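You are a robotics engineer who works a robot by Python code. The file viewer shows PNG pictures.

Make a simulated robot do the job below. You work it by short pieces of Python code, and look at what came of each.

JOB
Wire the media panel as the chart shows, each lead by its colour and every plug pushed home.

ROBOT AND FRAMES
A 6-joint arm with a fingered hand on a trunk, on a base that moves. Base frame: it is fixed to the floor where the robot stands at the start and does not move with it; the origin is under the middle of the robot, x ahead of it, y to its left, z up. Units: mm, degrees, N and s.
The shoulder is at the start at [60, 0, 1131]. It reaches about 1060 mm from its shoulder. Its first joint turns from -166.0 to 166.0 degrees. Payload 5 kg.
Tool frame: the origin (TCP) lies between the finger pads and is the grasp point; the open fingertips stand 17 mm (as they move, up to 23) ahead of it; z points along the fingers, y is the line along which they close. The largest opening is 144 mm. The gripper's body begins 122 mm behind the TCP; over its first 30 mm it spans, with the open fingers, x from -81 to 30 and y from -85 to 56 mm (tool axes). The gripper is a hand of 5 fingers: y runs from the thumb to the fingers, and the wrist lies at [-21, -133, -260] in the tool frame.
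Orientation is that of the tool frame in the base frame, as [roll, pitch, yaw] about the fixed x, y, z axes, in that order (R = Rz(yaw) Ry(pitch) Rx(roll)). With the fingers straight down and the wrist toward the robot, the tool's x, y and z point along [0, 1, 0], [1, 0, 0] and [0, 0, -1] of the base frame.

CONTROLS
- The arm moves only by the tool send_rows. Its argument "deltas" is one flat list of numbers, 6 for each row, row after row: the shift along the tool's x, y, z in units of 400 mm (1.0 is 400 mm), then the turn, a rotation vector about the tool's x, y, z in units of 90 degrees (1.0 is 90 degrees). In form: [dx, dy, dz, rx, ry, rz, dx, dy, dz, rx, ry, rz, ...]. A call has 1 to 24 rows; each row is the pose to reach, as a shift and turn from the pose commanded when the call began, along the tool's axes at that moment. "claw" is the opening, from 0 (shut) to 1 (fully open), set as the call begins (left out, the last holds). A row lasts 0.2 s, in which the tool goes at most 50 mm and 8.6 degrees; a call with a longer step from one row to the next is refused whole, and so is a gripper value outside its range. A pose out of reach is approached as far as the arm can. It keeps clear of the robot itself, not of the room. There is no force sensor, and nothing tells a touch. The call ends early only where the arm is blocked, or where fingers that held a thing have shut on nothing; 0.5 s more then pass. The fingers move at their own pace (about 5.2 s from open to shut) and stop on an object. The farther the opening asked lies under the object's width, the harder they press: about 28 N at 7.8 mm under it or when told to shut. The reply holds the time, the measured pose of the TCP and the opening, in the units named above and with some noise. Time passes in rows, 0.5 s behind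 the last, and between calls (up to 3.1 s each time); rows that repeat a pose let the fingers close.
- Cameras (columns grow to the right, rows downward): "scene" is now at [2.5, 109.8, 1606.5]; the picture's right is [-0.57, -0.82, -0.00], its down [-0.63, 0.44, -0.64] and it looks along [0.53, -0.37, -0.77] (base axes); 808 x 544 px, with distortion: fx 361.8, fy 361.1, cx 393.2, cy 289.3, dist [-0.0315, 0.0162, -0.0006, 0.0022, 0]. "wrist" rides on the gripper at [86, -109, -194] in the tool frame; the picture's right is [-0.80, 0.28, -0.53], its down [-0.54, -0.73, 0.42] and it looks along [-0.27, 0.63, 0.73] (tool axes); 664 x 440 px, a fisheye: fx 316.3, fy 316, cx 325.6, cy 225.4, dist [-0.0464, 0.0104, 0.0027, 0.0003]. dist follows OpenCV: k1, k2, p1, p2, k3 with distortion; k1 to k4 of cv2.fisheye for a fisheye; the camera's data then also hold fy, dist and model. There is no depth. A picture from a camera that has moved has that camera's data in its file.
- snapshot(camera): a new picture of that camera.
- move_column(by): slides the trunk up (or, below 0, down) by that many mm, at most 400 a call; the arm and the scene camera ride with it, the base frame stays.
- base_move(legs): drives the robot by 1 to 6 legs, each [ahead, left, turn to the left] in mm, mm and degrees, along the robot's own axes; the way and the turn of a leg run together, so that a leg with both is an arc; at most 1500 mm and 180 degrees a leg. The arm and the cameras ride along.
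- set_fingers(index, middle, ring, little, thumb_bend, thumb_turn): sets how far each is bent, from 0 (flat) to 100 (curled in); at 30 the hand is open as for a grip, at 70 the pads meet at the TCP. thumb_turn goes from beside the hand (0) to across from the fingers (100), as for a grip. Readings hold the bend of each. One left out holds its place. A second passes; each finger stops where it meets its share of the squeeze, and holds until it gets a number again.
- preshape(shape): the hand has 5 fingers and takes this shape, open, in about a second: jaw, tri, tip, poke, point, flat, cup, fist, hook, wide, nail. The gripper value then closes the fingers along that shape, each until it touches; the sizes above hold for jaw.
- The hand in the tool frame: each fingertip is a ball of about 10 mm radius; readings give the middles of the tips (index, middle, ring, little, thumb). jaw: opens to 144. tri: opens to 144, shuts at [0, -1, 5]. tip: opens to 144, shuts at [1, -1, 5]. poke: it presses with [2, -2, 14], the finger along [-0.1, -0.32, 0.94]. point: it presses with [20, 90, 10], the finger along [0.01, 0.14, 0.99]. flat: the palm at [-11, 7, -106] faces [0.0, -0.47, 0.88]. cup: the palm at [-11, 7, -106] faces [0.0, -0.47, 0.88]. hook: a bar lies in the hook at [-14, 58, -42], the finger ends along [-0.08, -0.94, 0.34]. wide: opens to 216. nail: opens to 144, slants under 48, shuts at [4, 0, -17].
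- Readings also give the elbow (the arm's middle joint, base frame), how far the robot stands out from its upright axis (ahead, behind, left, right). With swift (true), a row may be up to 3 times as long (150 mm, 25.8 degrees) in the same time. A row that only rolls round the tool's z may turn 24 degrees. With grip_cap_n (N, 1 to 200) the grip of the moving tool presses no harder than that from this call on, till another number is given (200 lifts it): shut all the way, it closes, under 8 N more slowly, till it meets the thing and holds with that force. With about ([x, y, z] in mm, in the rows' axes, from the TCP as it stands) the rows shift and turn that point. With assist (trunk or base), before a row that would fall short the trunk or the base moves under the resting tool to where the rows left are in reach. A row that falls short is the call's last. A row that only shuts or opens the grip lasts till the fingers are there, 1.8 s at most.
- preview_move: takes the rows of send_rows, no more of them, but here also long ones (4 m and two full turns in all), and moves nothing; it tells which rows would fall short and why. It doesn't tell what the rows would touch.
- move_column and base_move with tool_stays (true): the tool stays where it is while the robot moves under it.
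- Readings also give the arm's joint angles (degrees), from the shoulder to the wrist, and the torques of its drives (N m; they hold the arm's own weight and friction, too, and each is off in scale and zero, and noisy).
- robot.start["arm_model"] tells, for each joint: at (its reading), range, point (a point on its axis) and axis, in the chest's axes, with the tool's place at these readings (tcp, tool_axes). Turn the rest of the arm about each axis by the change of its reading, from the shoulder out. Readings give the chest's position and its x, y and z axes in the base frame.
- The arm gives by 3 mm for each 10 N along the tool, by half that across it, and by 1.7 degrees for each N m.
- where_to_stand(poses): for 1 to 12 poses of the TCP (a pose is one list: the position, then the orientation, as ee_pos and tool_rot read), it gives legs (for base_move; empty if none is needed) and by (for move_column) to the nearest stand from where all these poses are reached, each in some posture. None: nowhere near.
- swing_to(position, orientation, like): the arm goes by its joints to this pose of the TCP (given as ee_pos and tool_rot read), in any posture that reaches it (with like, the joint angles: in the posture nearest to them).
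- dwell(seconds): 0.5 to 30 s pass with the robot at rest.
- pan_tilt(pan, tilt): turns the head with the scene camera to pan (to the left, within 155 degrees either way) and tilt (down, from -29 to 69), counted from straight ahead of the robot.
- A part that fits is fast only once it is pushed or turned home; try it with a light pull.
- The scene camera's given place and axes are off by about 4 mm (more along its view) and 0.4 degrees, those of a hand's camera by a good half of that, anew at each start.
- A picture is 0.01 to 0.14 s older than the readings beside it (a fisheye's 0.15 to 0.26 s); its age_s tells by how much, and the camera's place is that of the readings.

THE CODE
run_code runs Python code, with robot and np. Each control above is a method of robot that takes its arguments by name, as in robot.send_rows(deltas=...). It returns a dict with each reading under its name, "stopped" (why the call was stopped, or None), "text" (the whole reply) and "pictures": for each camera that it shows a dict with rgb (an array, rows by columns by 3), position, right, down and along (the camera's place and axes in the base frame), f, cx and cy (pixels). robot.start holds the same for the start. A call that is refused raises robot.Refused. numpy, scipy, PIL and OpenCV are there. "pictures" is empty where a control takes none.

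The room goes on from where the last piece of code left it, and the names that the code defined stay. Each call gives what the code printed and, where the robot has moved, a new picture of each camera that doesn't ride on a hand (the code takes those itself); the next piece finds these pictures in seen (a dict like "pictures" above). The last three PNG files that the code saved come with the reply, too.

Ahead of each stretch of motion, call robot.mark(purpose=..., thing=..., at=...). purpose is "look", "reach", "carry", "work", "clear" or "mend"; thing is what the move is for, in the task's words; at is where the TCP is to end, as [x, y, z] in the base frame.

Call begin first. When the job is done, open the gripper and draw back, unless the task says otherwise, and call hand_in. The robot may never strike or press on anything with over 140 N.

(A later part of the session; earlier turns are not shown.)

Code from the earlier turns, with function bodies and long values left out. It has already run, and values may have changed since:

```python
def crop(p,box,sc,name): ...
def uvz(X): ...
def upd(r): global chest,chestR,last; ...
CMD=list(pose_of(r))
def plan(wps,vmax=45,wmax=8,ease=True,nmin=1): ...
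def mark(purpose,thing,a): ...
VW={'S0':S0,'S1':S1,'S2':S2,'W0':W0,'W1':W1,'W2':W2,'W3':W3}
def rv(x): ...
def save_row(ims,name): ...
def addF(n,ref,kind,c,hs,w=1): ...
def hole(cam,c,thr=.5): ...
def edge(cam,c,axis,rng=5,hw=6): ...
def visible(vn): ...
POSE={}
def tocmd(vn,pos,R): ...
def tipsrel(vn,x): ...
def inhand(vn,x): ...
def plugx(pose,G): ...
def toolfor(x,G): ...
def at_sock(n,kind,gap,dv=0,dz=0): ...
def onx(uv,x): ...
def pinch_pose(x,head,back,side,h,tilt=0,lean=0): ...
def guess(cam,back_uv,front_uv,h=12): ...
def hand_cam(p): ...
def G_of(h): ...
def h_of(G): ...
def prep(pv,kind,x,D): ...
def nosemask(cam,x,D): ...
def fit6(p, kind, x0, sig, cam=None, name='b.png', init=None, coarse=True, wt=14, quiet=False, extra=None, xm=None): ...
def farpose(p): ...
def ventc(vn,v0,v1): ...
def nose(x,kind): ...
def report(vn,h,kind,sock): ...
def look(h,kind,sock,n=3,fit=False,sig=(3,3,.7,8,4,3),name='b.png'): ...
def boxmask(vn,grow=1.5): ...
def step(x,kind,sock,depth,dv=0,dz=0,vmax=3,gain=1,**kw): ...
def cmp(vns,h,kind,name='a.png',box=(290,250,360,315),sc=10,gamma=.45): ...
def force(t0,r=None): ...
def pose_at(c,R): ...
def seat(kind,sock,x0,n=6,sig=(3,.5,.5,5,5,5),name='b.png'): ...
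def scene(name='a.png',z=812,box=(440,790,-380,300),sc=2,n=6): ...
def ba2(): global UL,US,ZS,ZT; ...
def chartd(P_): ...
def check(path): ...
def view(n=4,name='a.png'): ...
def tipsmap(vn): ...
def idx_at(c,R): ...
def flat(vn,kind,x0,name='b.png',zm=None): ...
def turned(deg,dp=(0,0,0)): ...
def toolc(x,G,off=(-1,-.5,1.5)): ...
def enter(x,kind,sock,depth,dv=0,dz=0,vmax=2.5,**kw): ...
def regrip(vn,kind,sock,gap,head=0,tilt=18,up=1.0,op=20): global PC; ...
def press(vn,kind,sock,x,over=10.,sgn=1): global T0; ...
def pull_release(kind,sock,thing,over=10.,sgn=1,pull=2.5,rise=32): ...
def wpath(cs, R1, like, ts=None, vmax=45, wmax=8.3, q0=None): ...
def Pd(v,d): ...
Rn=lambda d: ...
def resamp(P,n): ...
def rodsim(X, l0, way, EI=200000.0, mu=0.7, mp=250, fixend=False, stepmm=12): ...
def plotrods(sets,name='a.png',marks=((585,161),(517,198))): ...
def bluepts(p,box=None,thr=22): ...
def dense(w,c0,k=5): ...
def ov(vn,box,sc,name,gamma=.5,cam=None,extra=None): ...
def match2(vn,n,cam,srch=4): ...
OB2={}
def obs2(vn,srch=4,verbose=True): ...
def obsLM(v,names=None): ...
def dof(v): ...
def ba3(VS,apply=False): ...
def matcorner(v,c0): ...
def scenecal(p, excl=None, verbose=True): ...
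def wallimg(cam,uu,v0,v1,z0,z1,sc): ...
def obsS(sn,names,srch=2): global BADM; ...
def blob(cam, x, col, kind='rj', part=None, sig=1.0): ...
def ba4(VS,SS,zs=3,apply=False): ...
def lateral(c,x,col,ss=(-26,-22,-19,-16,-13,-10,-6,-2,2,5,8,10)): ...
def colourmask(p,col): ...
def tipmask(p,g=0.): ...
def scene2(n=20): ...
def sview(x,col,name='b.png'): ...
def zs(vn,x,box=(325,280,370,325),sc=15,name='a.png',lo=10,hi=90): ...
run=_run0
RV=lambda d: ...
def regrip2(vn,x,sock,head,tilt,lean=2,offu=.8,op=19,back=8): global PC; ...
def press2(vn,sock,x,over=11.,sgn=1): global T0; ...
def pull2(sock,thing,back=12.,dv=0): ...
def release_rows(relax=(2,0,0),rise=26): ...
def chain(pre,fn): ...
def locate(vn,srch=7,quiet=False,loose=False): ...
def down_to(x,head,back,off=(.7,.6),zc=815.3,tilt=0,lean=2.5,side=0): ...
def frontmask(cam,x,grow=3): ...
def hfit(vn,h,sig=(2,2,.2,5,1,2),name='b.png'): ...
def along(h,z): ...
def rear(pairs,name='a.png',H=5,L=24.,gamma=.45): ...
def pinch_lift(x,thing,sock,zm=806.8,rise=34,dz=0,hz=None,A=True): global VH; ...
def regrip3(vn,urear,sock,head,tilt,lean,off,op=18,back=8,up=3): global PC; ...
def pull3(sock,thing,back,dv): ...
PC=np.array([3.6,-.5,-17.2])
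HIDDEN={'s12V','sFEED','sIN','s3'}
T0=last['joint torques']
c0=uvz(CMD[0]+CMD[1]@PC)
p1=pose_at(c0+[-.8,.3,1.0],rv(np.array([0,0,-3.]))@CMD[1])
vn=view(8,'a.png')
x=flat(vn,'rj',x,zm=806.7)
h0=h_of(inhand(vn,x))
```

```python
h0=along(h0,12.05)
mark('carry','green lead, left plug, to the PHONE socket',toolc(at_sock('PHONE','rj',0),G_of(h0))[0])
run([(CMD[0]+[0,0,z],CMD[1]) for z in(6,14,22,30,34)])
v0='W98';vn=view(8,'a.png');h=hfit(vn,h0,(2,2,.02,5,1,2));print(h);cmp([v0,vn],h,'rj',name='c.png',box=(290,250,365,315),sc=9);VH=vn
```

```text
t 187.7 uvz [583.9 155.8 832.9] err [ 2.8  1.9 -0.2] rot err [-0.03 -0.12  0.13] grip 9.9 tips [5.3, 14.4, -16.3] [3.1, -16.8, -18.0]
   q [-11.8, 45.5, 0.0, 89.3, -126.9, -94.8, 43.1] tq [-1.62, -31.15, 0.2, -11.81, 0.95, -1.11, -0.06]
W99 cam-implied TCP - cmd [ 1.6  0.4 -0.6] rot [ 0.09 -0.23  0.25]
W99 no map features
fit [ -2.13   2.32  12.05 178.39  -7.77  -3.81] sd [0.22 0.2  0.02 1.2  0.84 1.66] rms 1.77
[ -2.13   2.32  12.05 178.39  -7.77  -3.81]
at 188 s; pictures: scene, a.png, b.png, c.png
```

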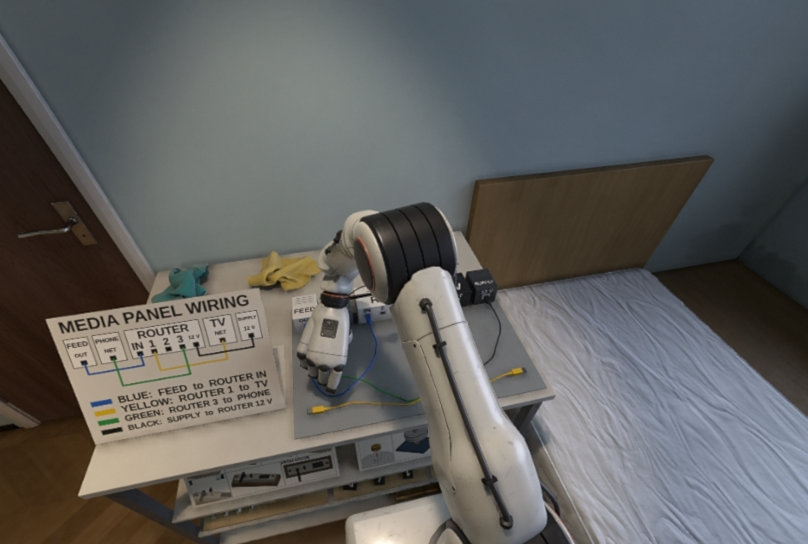

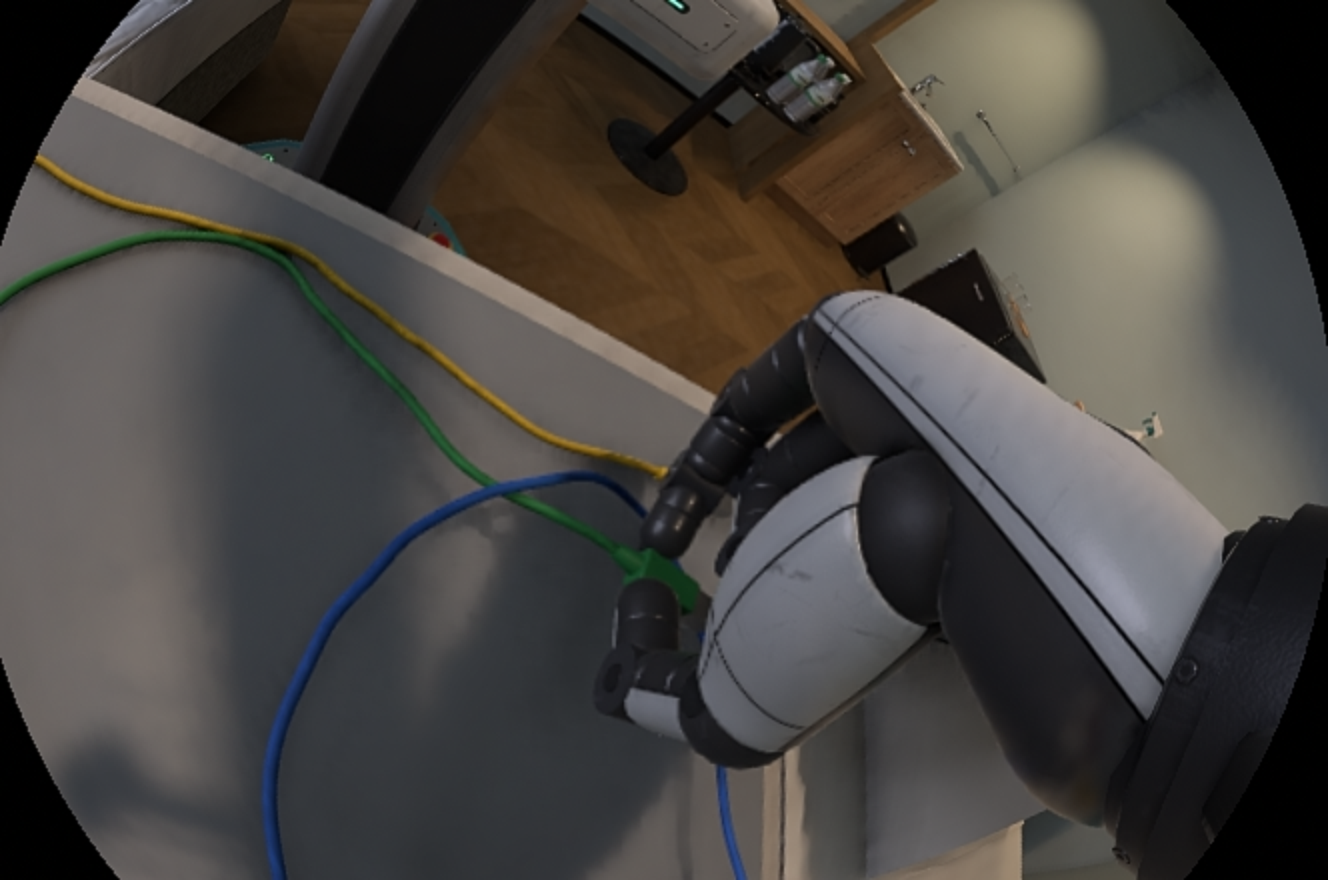

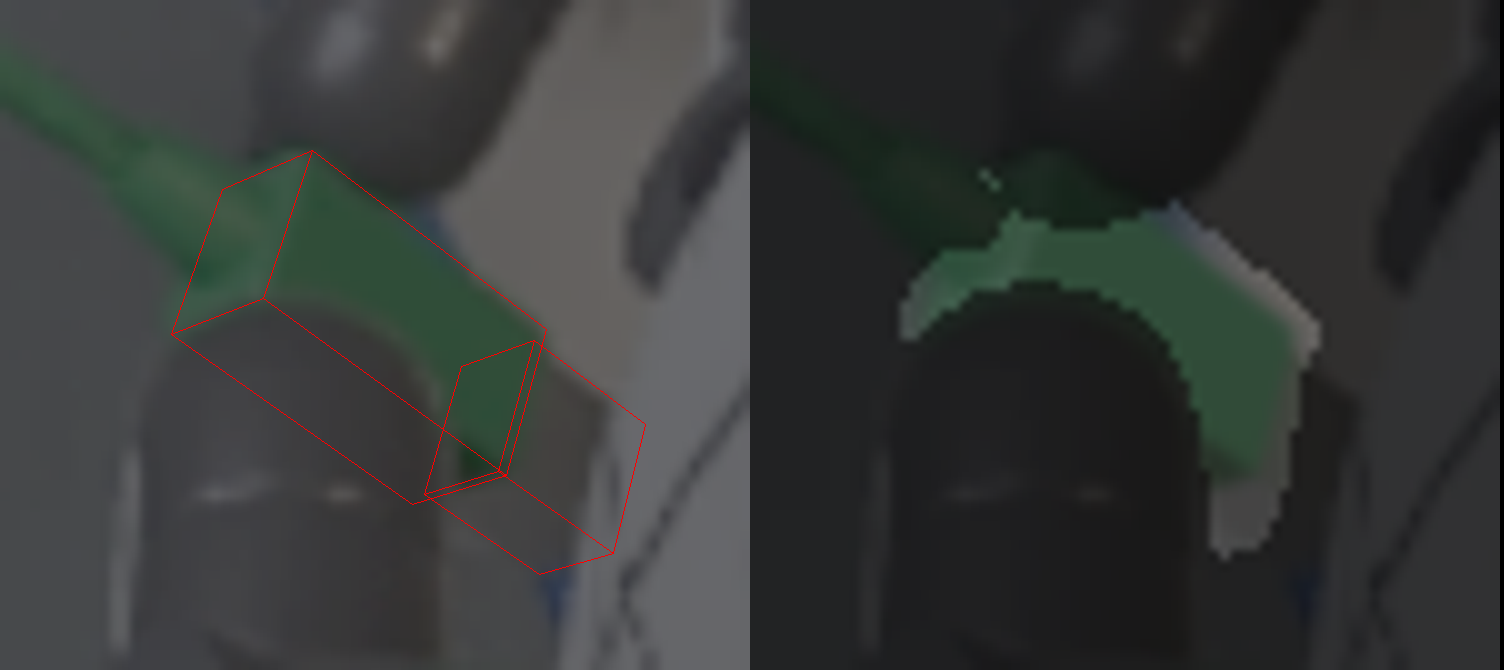

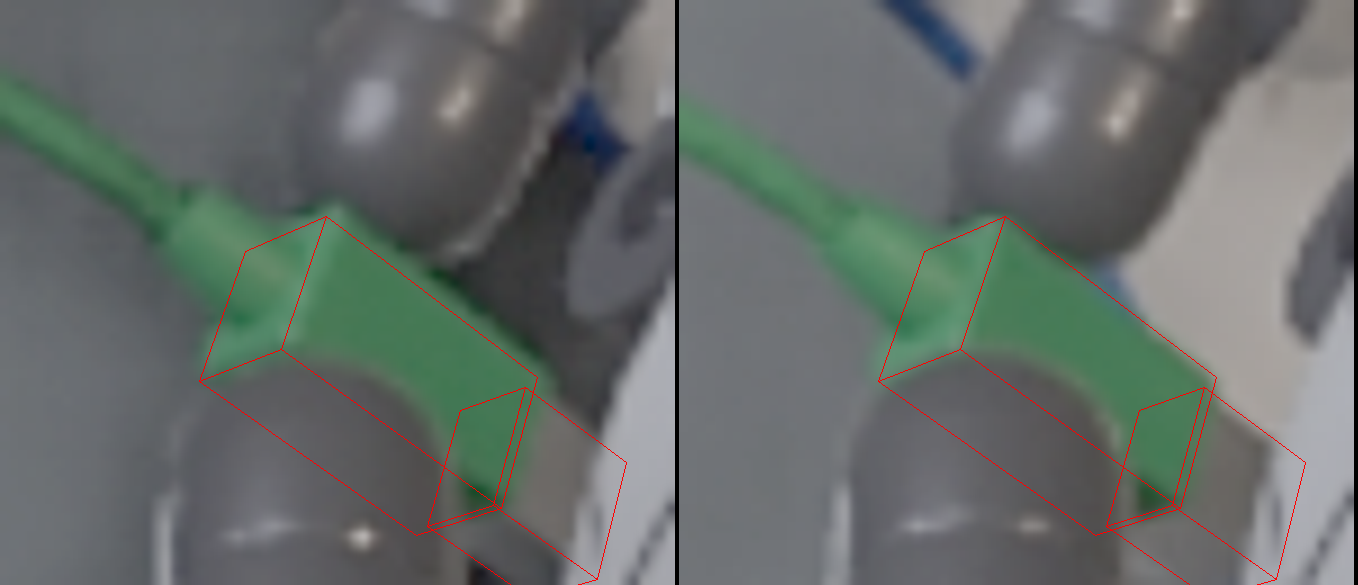

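```python
for k,p in VW.items():
    if k.startswith('W') and k[1:].isdigit() and int(k[1:])>=45:
        t=np.array(p['tips']);print(k,uvz(p['cmd'][0]).round(0),t[0].round(1),t[4].round(1),((t[0]+t[4])/2).round(1))
```

```text
W45 [ 730. -138.  826.] [  3.7  12.8 -16.3] [  3.1 -17.4 -17.4] [  3.4  -2.3 -16.8]
W46 [ 728. -137.  826.] [  3.7  12.8 -16.3] [  3.1 -17.4 -17.4] [  3.4  -2.3 -16.8]
W47 [ 735. -137.  826.] [  3.7  12.8 -16.3] [  2.2 -15.7 -18.4] [  3.   -1.4 -17.4]
W48 [ 740. -137.  826.] [  3.9  13.1 -14.9] [  0.9 -16.1 -18.8] [  2.4  -1.5 -16.8]
W49 [ 742. -137.  826.] [  3.9  13.1 -14.9] [  0.2 -15.9 -17.4] [  2.   -1.4 -16.2]
W50 [ 725. -137.  824.] [  4.2  21.2 -15.4] [  3.1 -22.6 -18.2] [  3.6  -0.7 -16.8]
W51 [ 737. -135.  824.] [  5.8   9.9 -17.5] [  2.4 -13.2 -17.9] [  4.1  -1.6 -17.7]
W52 [ 724. -136.  824.] [  5.9   8.9 -17.4] [  3.6 -13.3 -18. ] [  4.8  -2.2 -17.7]
W53 [ 667. -249.  888.] [  3.5  22.2 -16.4] [  3.2 -23.1 -17.7] [  3.4  -0.5 -17. ]
W54 [ 667. -249.  888.] [  3.5  22.2 -16.4] [  3.2 -23.1 -17.7] [  3.4  -0.5 -17. ]
W55 [672. 175. 830.] [  3.5  22.2 -16.4] [  3.2 -23.1 -17.7] [  3.4  -0.5 -17. ]
W56 [670. 178. 799.] [  3.5  22.2 -16.4] [  2.7 -21.8 -19.3] [  3.1   0.2 -17.8]
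W57 [670. 178. 799.] [  3.5  22.2 -16.4] [  2.7 -21.8 -19.3] [  3.1   0.2 -17.8]
W58 [670. 178. 799.] [  4.2  18.6 -18.2] [  3.1 -19.1 -20.5] [  3.6  -0.2 -19.4]
W59 [667. 173. 798.] [  3.7  15.9 -17.3] [  3.6 -16.3 -19.3] [  3.6  -0.2 -18.3]
W60 [667. 173. 832.] [  4.4  15.9 -16.4] [  2.4 -17.9 -18.3] [  3.4  -1.  -17.4]
W61 [ 709.  250. 1109.] [  4.8  14.9 -15.9] [  3.5 -16.6 -18.2] [  4.2  -0.9 -17. ]
W62 [718. 213. 827.] [  4.8  14.9 -15.9] [  4.2 -15.6 -18.3] [  4.5  -0.3 -17.1]
W63 [733. 211. 830.] [  4.8  14.9 -15.9] [  4.2 -15.6 -18.3] [  4.5  -0.3 -17.1]
W64 [736. 210. 830.] [  4.8  14.9 -15.9] [  4.2 -15.6 -18.3] [  4.5  -0.3 -17.1]
W65 [740. 210. 830.] [  3.4  14.7 -16. ] [  3.8 -15.4 -17.3] [  3.6  -0.4 -16.6]
W66 [740. 210. 830.] [  3.4  14.7 -16. ] [  3.8 -15.4 -17.3] [  3.6  -0.4 -16.6]
W67 [745. 209. 830.] [  3.4  14.7 -16. ] [  3.8 -15.4 -17.3] [  3.6  -0.4 -16.6]
W68 [753. 209. 833.] [  3.4  14.7 -16. ] [  3.8 -15.4 -17.3] [  3.6  -0.4 -16.6]
W69 [733. 210. 828.] [  4.   19.9 -16. ] [  2.4 -21.1 -17.6] [  3.2  -0.6 -16.8]
W70 [744. 209. 827.] [  4.7   9.  -16.6] [  4.1 -11.4 -18.9] [  4.4  -1.2 -17.8]
W71 [732. 210. 827.] [  4.7   9.  -16.6] [  3.1 -12.2 -19.2] [  3.9  -1.6 -17.9]
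W72 [619. -74. 835.] [  3.5  22.2 -16.1] [  3.  -22.9 -17.5] [  3.2  -0.3 -16.8]
W73 [619. -76. 798.] [  4.   19.2 -16.9] [  2.4 -21.  -19. ] [  3.2  -0.9 -18. ]
W74 [619. -76. 798.] [  4.   16.1 -16.8] [  3.8 -17.  -18.6] [  3.9  -0.4 -17.7]
W75 [619. -76. 832.] [  4.1  15.2 -16.2] [  2.7 -16.6 -17.9] [  3.4  -0.7 -17. ]
W76 [709.  39. 827.] [  4.1  15.2 -16.2] [  3.2 -15.  -19. ] [  3.6   0.1 -17.6]
W77 [725.  40. 830.] [  4.1  15.2 -16.2] [  3.2 -15.  -19. ] [  3.6   0.1 -17.6]
W78 [733.  39. 829.] [  4.1  15.2 -16.2] [  3.2 -15.  -19. ] [  3.6   0.1 -17.6]
W79 [741.  40. 829.] [  4.1  15.2 -16.2] [  1.4 -15.  -19.4] [  2.8   0.1 -17.8]
W80 [721.  40. 825.] [  3.7  19.9 -16.1] [  3.1 -20.5 -16.7] [  3.4  -0.3 -16.4]
W81 [736.  40. 824.] [  5.1  11.6 -15.5] [  0.4  -9.6 -19.9] [  2.8   1.  -17.7]
W82 [724.  39. 824.] [  4.8   9.9 -16.3] [  2.6 -10.4 -18.9] [  3.7  -0.2 -17.6]
W83 [721.  39. 824.] [  4.8   9.9 -16.3] [  3.1  -9.9 -19. ] [  4.    0.  -17.6]
W84 [ 568. -320.  829.] [  3.8  22.2 -15.6] [  2.5 -22.9 -18. ] [  3.2  -0.3 -16.8]
W85 [ 564. -322.  798.] [  3.8  22.2 -15.6] [  2.5 -22.9 -18. ] [  3.2  -0.3 -16.8]
W86 [ 564. -322.  797.] [  4.5  13.6 -17. ] [  3.1 -16.1 -19.1] [  3.8  -1.3 -18. ]
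W87 [ 564. -322.  831.] [  4.8  14.7 -16.1] [  2.8 -18.1 -17.3] [  3.8  -1.7 -16.7]
W88 [710. -93. 829.] [  4.2  12.6 -15.6] [  3.1 -16.8 -17.6] [  3.6  -2.1 -16.6]
W89 [722. -96. 828.] [  4.2  12.6 -15.6] [  3.1 -16.8 -17.6] [  3.6  -2.1 -16.6]
W90 [730. -95. 828.] [  4.2  12.6 -15.6] [  2.4 -17.1 -17.3] [  3.3  -2.3 -16.4]
W91 [736. -94. 827.] [  4.2  12.6 -15.6] [  1.  -17.5 -18.3] [  2.6  -2.4 -17. ]
W92 [721. -97. 824.] [  4.7  19.9 -16. ] [  2.7 -20.2 -17.9] [  3.7  -0.2 -17. ]
W93 [736. -95. 824.] [  6.    9.8 -15.7] [  2.1 -11.1 -19.4] [  4.   -0.6 -17.5]
W94 [737. -94. 824.] [  6.    9.8 -15.7] [  2.1 -11.1 -19.4] [  4.   -0.6 -17.5]
W95 [722. -97. 824.] [  6.8  10.  -15.9] [  4.2 -10.8 -18.4] [  5.5  -0.4 -17.2]
W96 [582. 152. 827.] [  4.2  21.8 -15.7] [  3.5 -22.8 -16.9] [  3.8  -0.5 -16.3]
W97 [582. 154. 798.] [  4.2  21.8 -15.7] [  2.7 -21.9 -18. ] [  3.4  -0.  -16.8]
W98 [581. 154. 799.] [  3.6  15.4 -16.6] [  2.4 -17.7 -18.6] [  3.   -1.1 -17.6]
W99 [581. 154. 833.] [  5.3  14.4 -16.3] [  3.1 -16.8 -18. ] [  4.2  -1.2 -17.2]
at 188 s; pictures: none, as the robot has not moved
```

```python
hb=np.array([-2.66,.5,12.05,-178.6,-8,-5])
print(hfit('W60',hb,(2,2,.02,5,1,2),None)); print(hfit('W63',hb,(2,2,.02,5,1,2),None))
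cmp(['W60','W99'],h,'rj',name='c.png',box=(290,250,365,325),sc=9)
Gd=G_of(h);tp=toolc(at_sock('PHONE','rj',15),Gd,off=(-1,0,2));print(uvz(tp[0]))
c=scene('a.png')
```

```text
fit [  -2.51    0.96   12.05 -179.5    -7.91   -5.62] sd [0.17 0.17 0.02 0.93 0.77 1.32] rms 1.99
[  -2.51    0.96   12.05 -179.5    -7.91   -5.62]
fit [  -2.34    0.79   12.05 -179.75   -7.95   -4.28] sd [0.19 0.31 0.02 1.9  0.87 1.61] rms 1.68
[  -2.34    0.79   12.05 -179.75   -7.95   -4.28]
[718.3  125.29 829.42]
at 188 s; pictures: c.png, a.png
```

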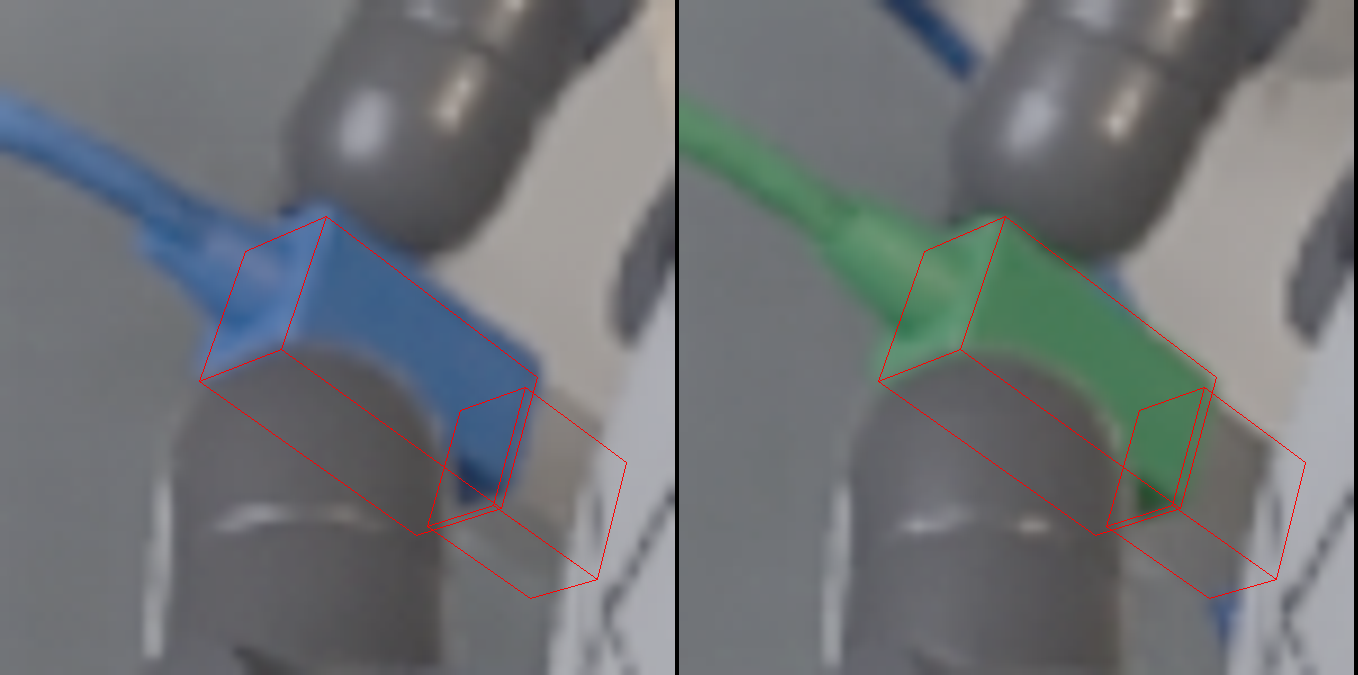

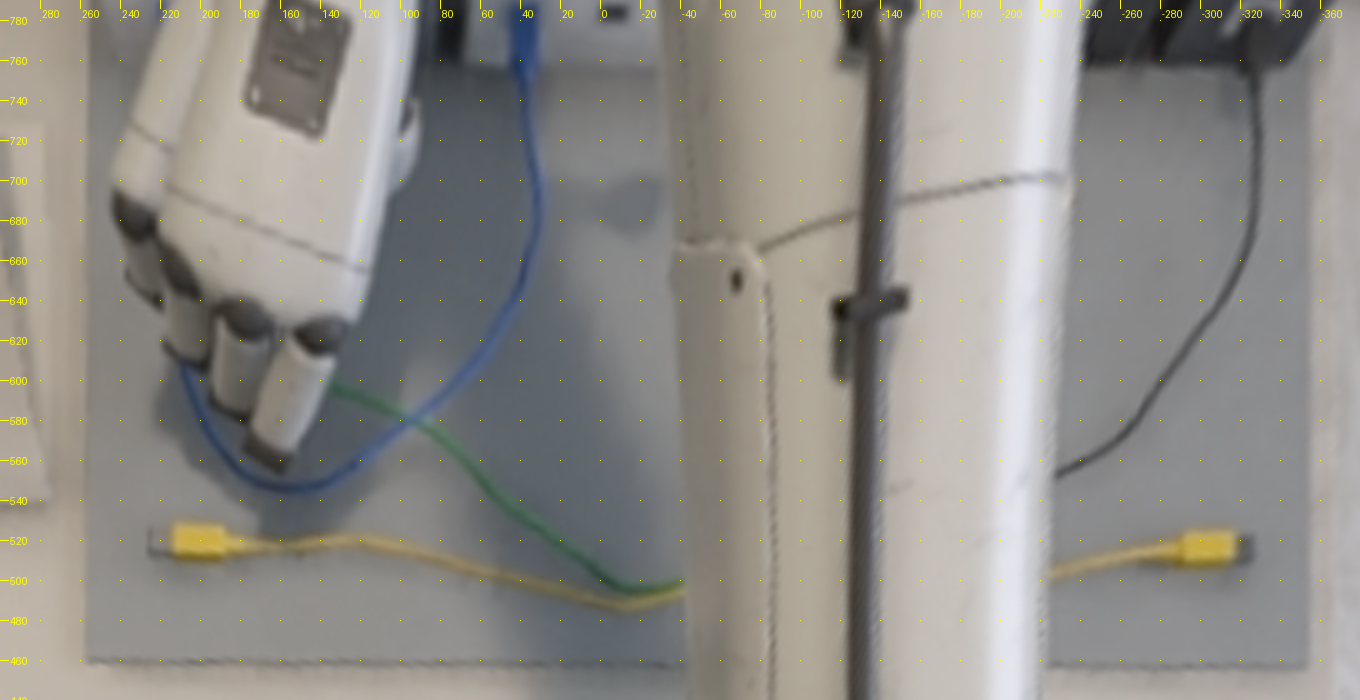

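```python
h=along(h,11.4);Gd=G_of(h);tp=toolc(at_sock('PHONE','rj',10),Gd,off=(-1,0,2));tm=toolc(at_sock('PHONE','rj',35,dz=2),Gd,off=(-1,0,2))
path=plan([tm,tp],vmax=30);assert check(path)<1
run(path,claw=0,grip_cap_n=12,hold=3)
vn,_,x=look(h,'rj','PHONE',n=8);h2=hfit(vn,h,(2,2,.02,5,1,2));x=report(vn,h2,'rj','PHONE');crop(VW[vn],(0,0,664,440),2,'a.png')
```

```text
rows 12 end q [  -0.   44.    0.   93. -107.  -61.   62.] err 0.0 max dq 4.6 min |q6| 60 chart clearance arm/cam/hand [114. 155.  53.]
t 190.8 uvz [724.9 123.5 827.8] err [ 2.  -1.4 -2.2] rot err [-0.13  0.06  0.08] grip 8.3 tips [5.3, 14.0, -16.3] [2.9, -17.2, -17.4]
   q [-0.1, 44.6, 0.0, 92.5, -108.0, -60.8, 63.0] tq [-0.97, -33.66, 0.12, -14.03, 1.61, -0.39, -0.09]
W100 cam-implied TCP - cmd [ 2.8  0.  -3.5] rot [-0.29 -0.17  0.23]
W100  map pos [722.43 123.19 827.76] -cmd [-0.5  -1.66 -2.24] -read [-2.49 -0.28 -0.04  0.07 -0.12  0.68] sd [0.31 0.14 0.19] n 4 med 0.03 []
  nose: depth -11.48 dv -1.31 dz -0.21 ang [ 0.76  0.06 -0.06]
fit [ -2.41   1.46  11.4  178.33  -7.57  -4.29] sd [0.23 0.21 0.02 1.32 0.9  1.78] rms 2.1
  nose: depth -11.52 dv -0.87 dz -0.10 ang [ 0.69  0.26 -0.53]
at 191 s; pictures: scene, b.png, a.png
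```

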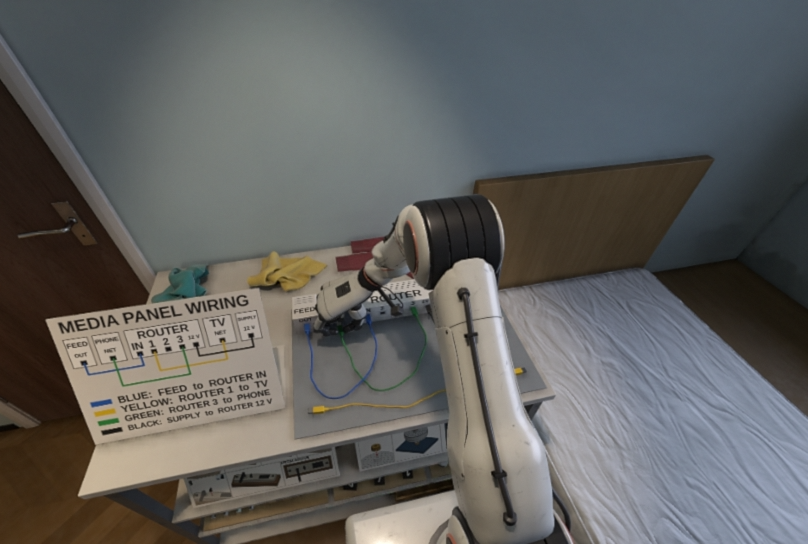

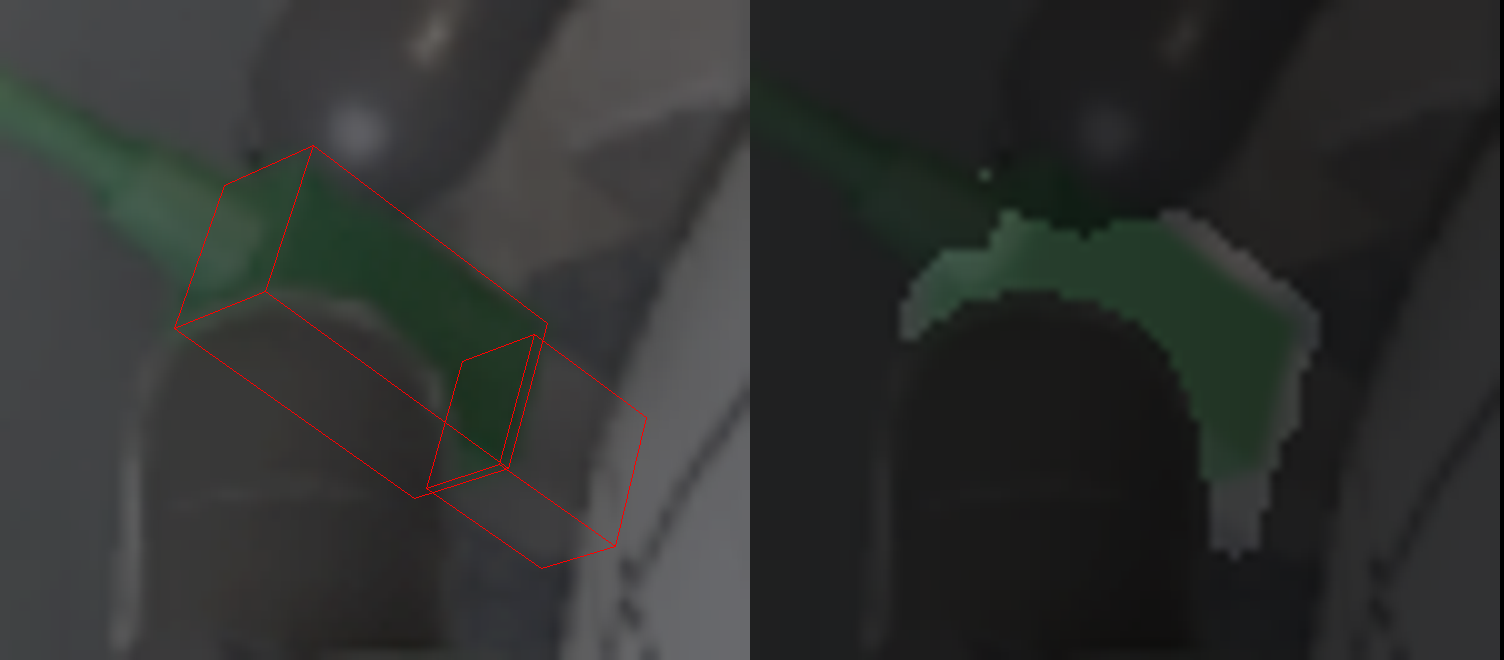

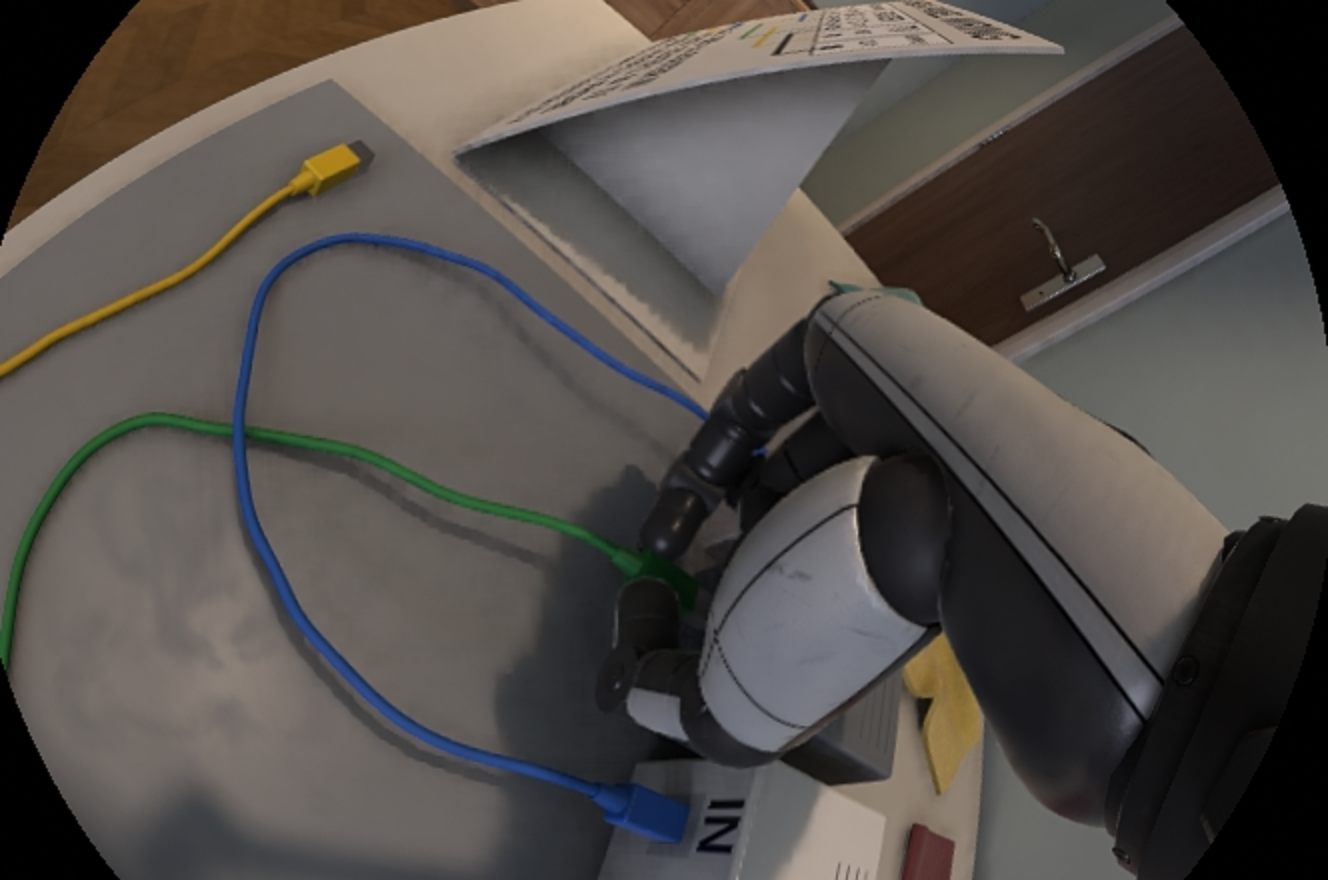

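```python
print([k for k in OB2 if k[0]==vn]);sview(x,'g')
for k in('W63','W64','W65','W67','W68','W69','W70','W71'): print(k,uvz(POSE[k][0]),uvz(POSE[k][0]-VW[k]['cmd'][0]),uvz(POSE[k][0]-VW[k]['read'][0]), [a[1] for a in OB2 if a[0]==k])
print(np.round([uvz(POSE[vn][0]+POSE[vn][1]@t) for t in VW[vn]['tips']],1))
```

```text
[('W100', 'rvl'), ('W100', 'pvr'), ('W100', 'wIN'), ('W100', 'mc')]
[[-0.71 -0.83 -0.95  0.42  0.63  0.76]
 [-0.65 -0.55 -0.53  0.23  0.34  0.46]]
W63 [731.68 210.56 827.18] [-1.22  0.05 -3.07] [-2.43 -1.14 -1.02] ['PH', 'ON', 'pvl', 'fvr', 'sPHONE', 'wNET', 'mc']
W64 [736.33 210.34 827.27] [ 0.43 -0.07 -2.47] [ 0.29 -1.61  0.97] ['PH', 'ON', 'pvl', 'sPHONE', 'wNET', 'mc']
W65 [737.99 210.07 827.44] [-1.9   0.16 -2.51] [-1.36 -2.39 -0.66] ['PH', 'ON', 'pvl', 'sPHONE', 'wNET', 'mc']
W67 [740.02 209.82 827.67] [-4.88  0.7  -2.77] [ 1.03 -1.89  0.47] ['PH', 'ON', 'pvl', 'sPHONE', 'wNET', 'mc']
W68 [753.25 208.72 830.97] [-0.2  -0.39 -1.85] [-0.08 -1.31 -0.13] ['PH', 'ON', 'pvl', 'sPHONE', 'wNET']
W69 [735.52 210.59 826.29] [ 2.16  0.14 -1.23] [ 0.33 -1.06  0.69] ['PH', 'ON', 'pvl', 'sPHONE', 'wNET']
W70 [736.61 210.3  823.58] [-7.75  1.36 -3.59] [-2.26 -0.83 -0.42] ['PH', 'ON', 'pvl', 'sPHONE', 'wNET']
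W71 [734.61 208.67 825.8 ] [ 2.55 -1.17 -1.37] [-2.05 -1.8   0.1 ] ['PH', 'ON', 'pvl', 'sPHONE', 'wNET']
[[714.4 135.9 844. ]
 [723.8 114.1 910.5]
 [744.7 112.1 923.8]
 [760.5 110.1 933. ]
 [717.9 104.8 843.5]]
at 191 s; pictures: b.png
```

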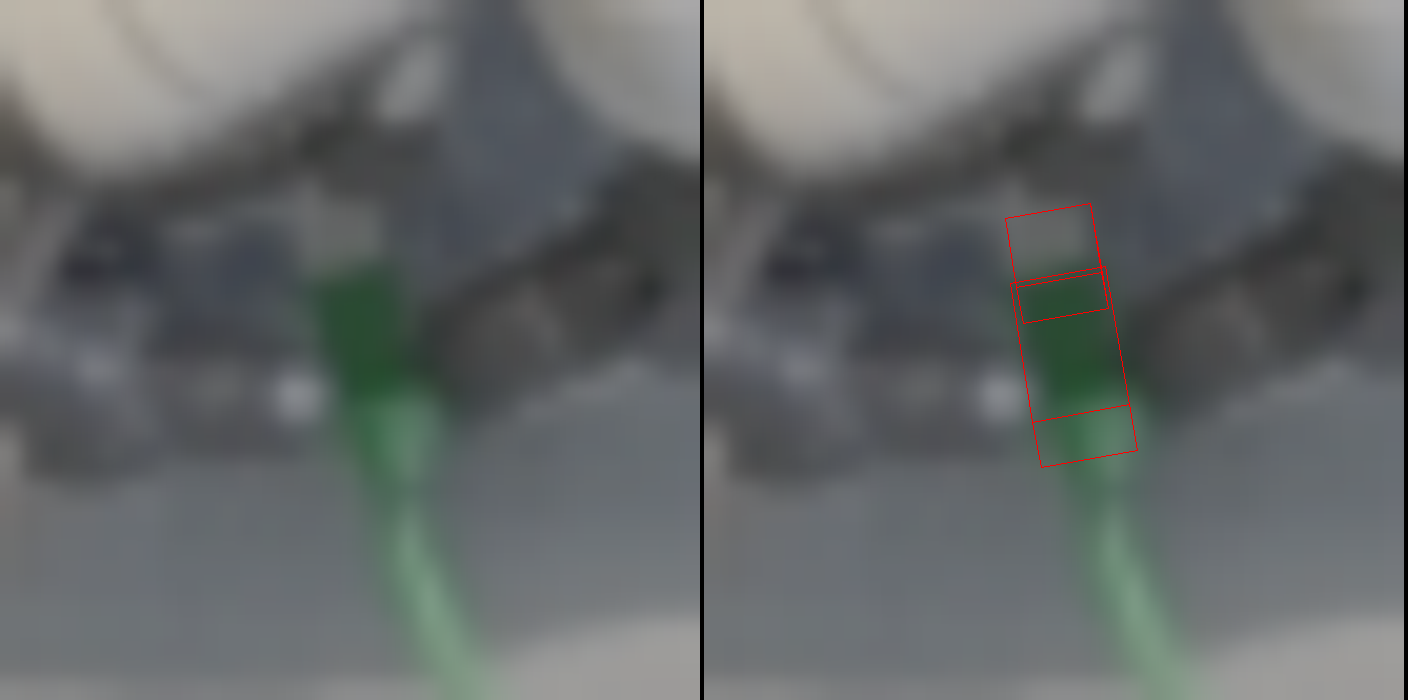

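```python
h=h2
step(x,'rj','PHONE',-1.5,dv=-.4,dz=.2,vmax=6,hold=2);T0=last['joint torques']
vn,_,x=look(h,'rj','PHONE',n=8);sview(x,'g');zs(vn,x,box=(310,262,365,322),sc=12)
```

```text
step [10.02  0.47  0.3 ]
t 191.7 uvz [733.9 125.2 827.8] err [ 1.  -0.1 -2.5] rot err [-0.13  0.06  0.18] grip 8.3 tips [4.0, 13.8, -15.5] [2.9, -17.2, -17.4]
   q [-0.1, 45.8, 0.0, 90.2, -108.5, -61.6, 64.5] tq [-0.89, -34.44, -0.16, -14.34, 1.65, -0.32, -0.08]
W101 cam-implied TCP - cmd [ 3.   0.9 -2.8] rot [-0.27 -0.08  0.25]
W101  map pos [733.05 124.05 828.63] -cmd [ 0.1  -1.27 -1.67] -read [-0.89 -1.18  0.83 -0.14 -0.    0.58] sd [0.29 0.17 0.2 ] n 4 med 0.04 []
  nose: depth -0.88 dv 0.03 dz 0.73 ang [ 0.68  0.15 -0.74]
[[-0.21 -0.26 -0.38  0.34  0.57  0.74]
 [ 0.11  0.35  0.47  0.42  0.51  0.42]]
at 192 s; pictures: scene, b.png, a.png
```

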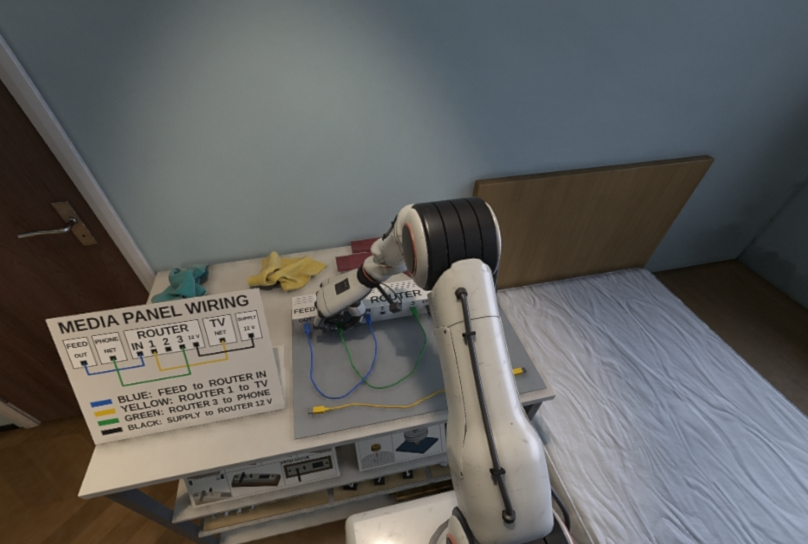

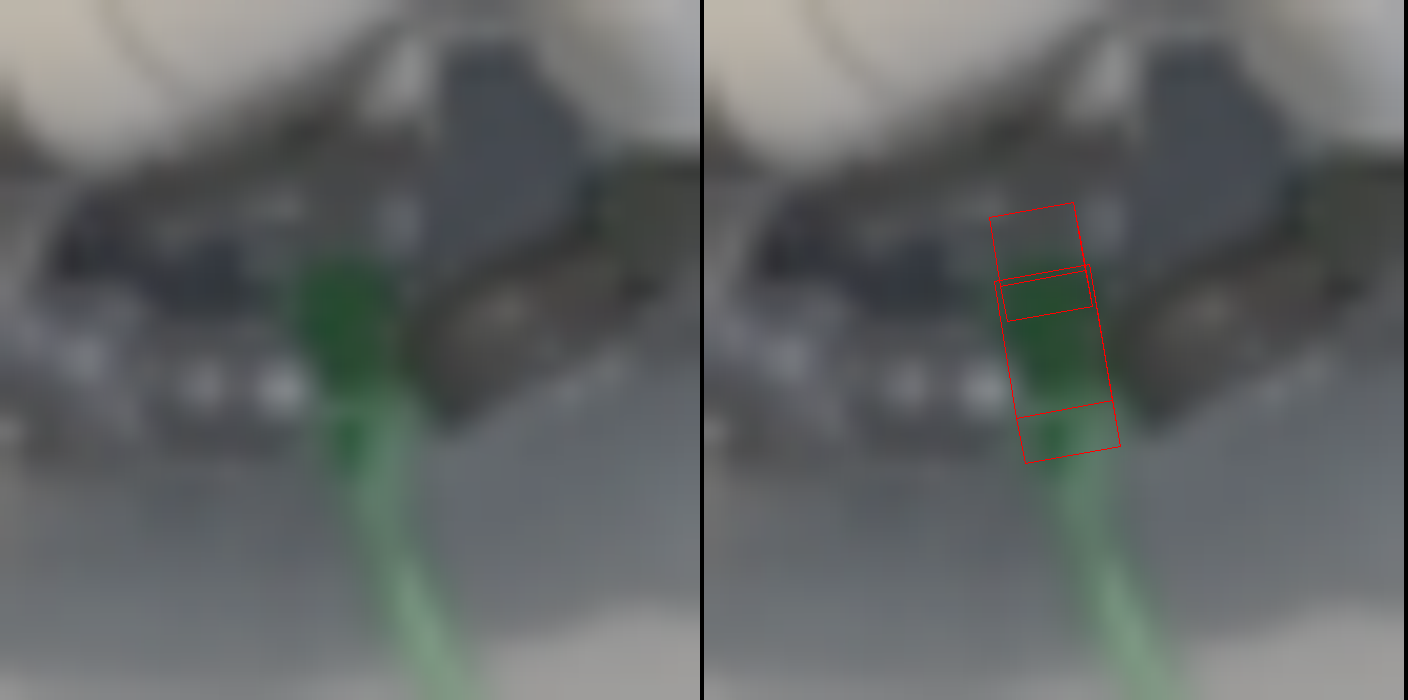

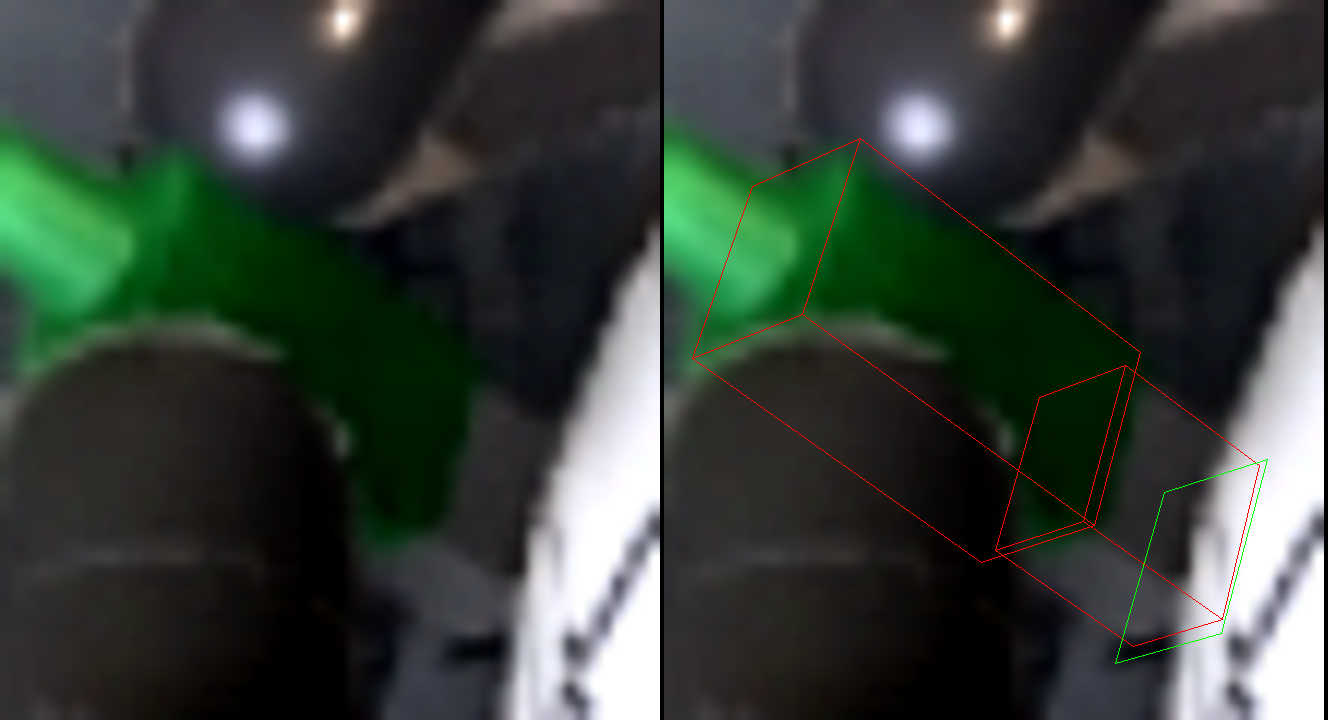

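```python
mark('work','green lead, left plug, into the PHONE socket',toolc(at_sock('PHONE','rj',-9),G_of(h))[0])
enter(x,'rj','PHONE',4.5,0,.3,vmax=3,hold=2);print('F',force(T0))
HIDDEN.add('sPHONE')
vn,_,x=look(h,'rj','PHONE',n=8);h3=hfit(vn,h,(2,2,.02,5,1,2));report(vn,h3,'rj','PHONE');zs(vn,x,box=(310,262,365,322),sc=12)
```

```text
enter [ 5.38 -0.03 -0.43]
t 193.2 uvz [738.9 127.4 829. ] err [ 0.6  2.1 -0.9] rot err [-0.23  0.06 -0.03] grip 9.9 tips [5.4, 13.1, -16.5] [4.4, -17.2, -17.9]
   q [-0.3, 46.3, 0.0, 89.1, -108.7, -61.9, 65.2] tq [-1.41, -34.67, 0.16, -15.66, 2.06, 0.12, -0.25]
F [ 2.73  1.47 -0.78]
W102 cam-implied TCP - cmd [ 0.4  1.5 -2.4] rot [-0.33  0.01  0.17]
W102 LOOSE map pos [736.34 124.84 828.45] -cmd [-1.98 -0.44 -1.42] -read [-2.57 -2.55 -0.55 -0.87  0.38  0.49] sd [0.64 0.52 0.29] n 3 med 0.01 []
  nose: depth 2.48 dv 0.86 dz 0.41 ang [ 0.39 -0.24 -1.57]
fit [ -1.7    2.24  11.4  174.45  -7.27  -4.37] sd [0.22 0.29 0.02 1.33 0.89 1.75] rms 2.21
  nose: depth 1.76 dv -1.61 dz 0.32 ang [-3.47 -0.14 -1.15]
at 193 s; pictures: scene, b.png, a.png
```

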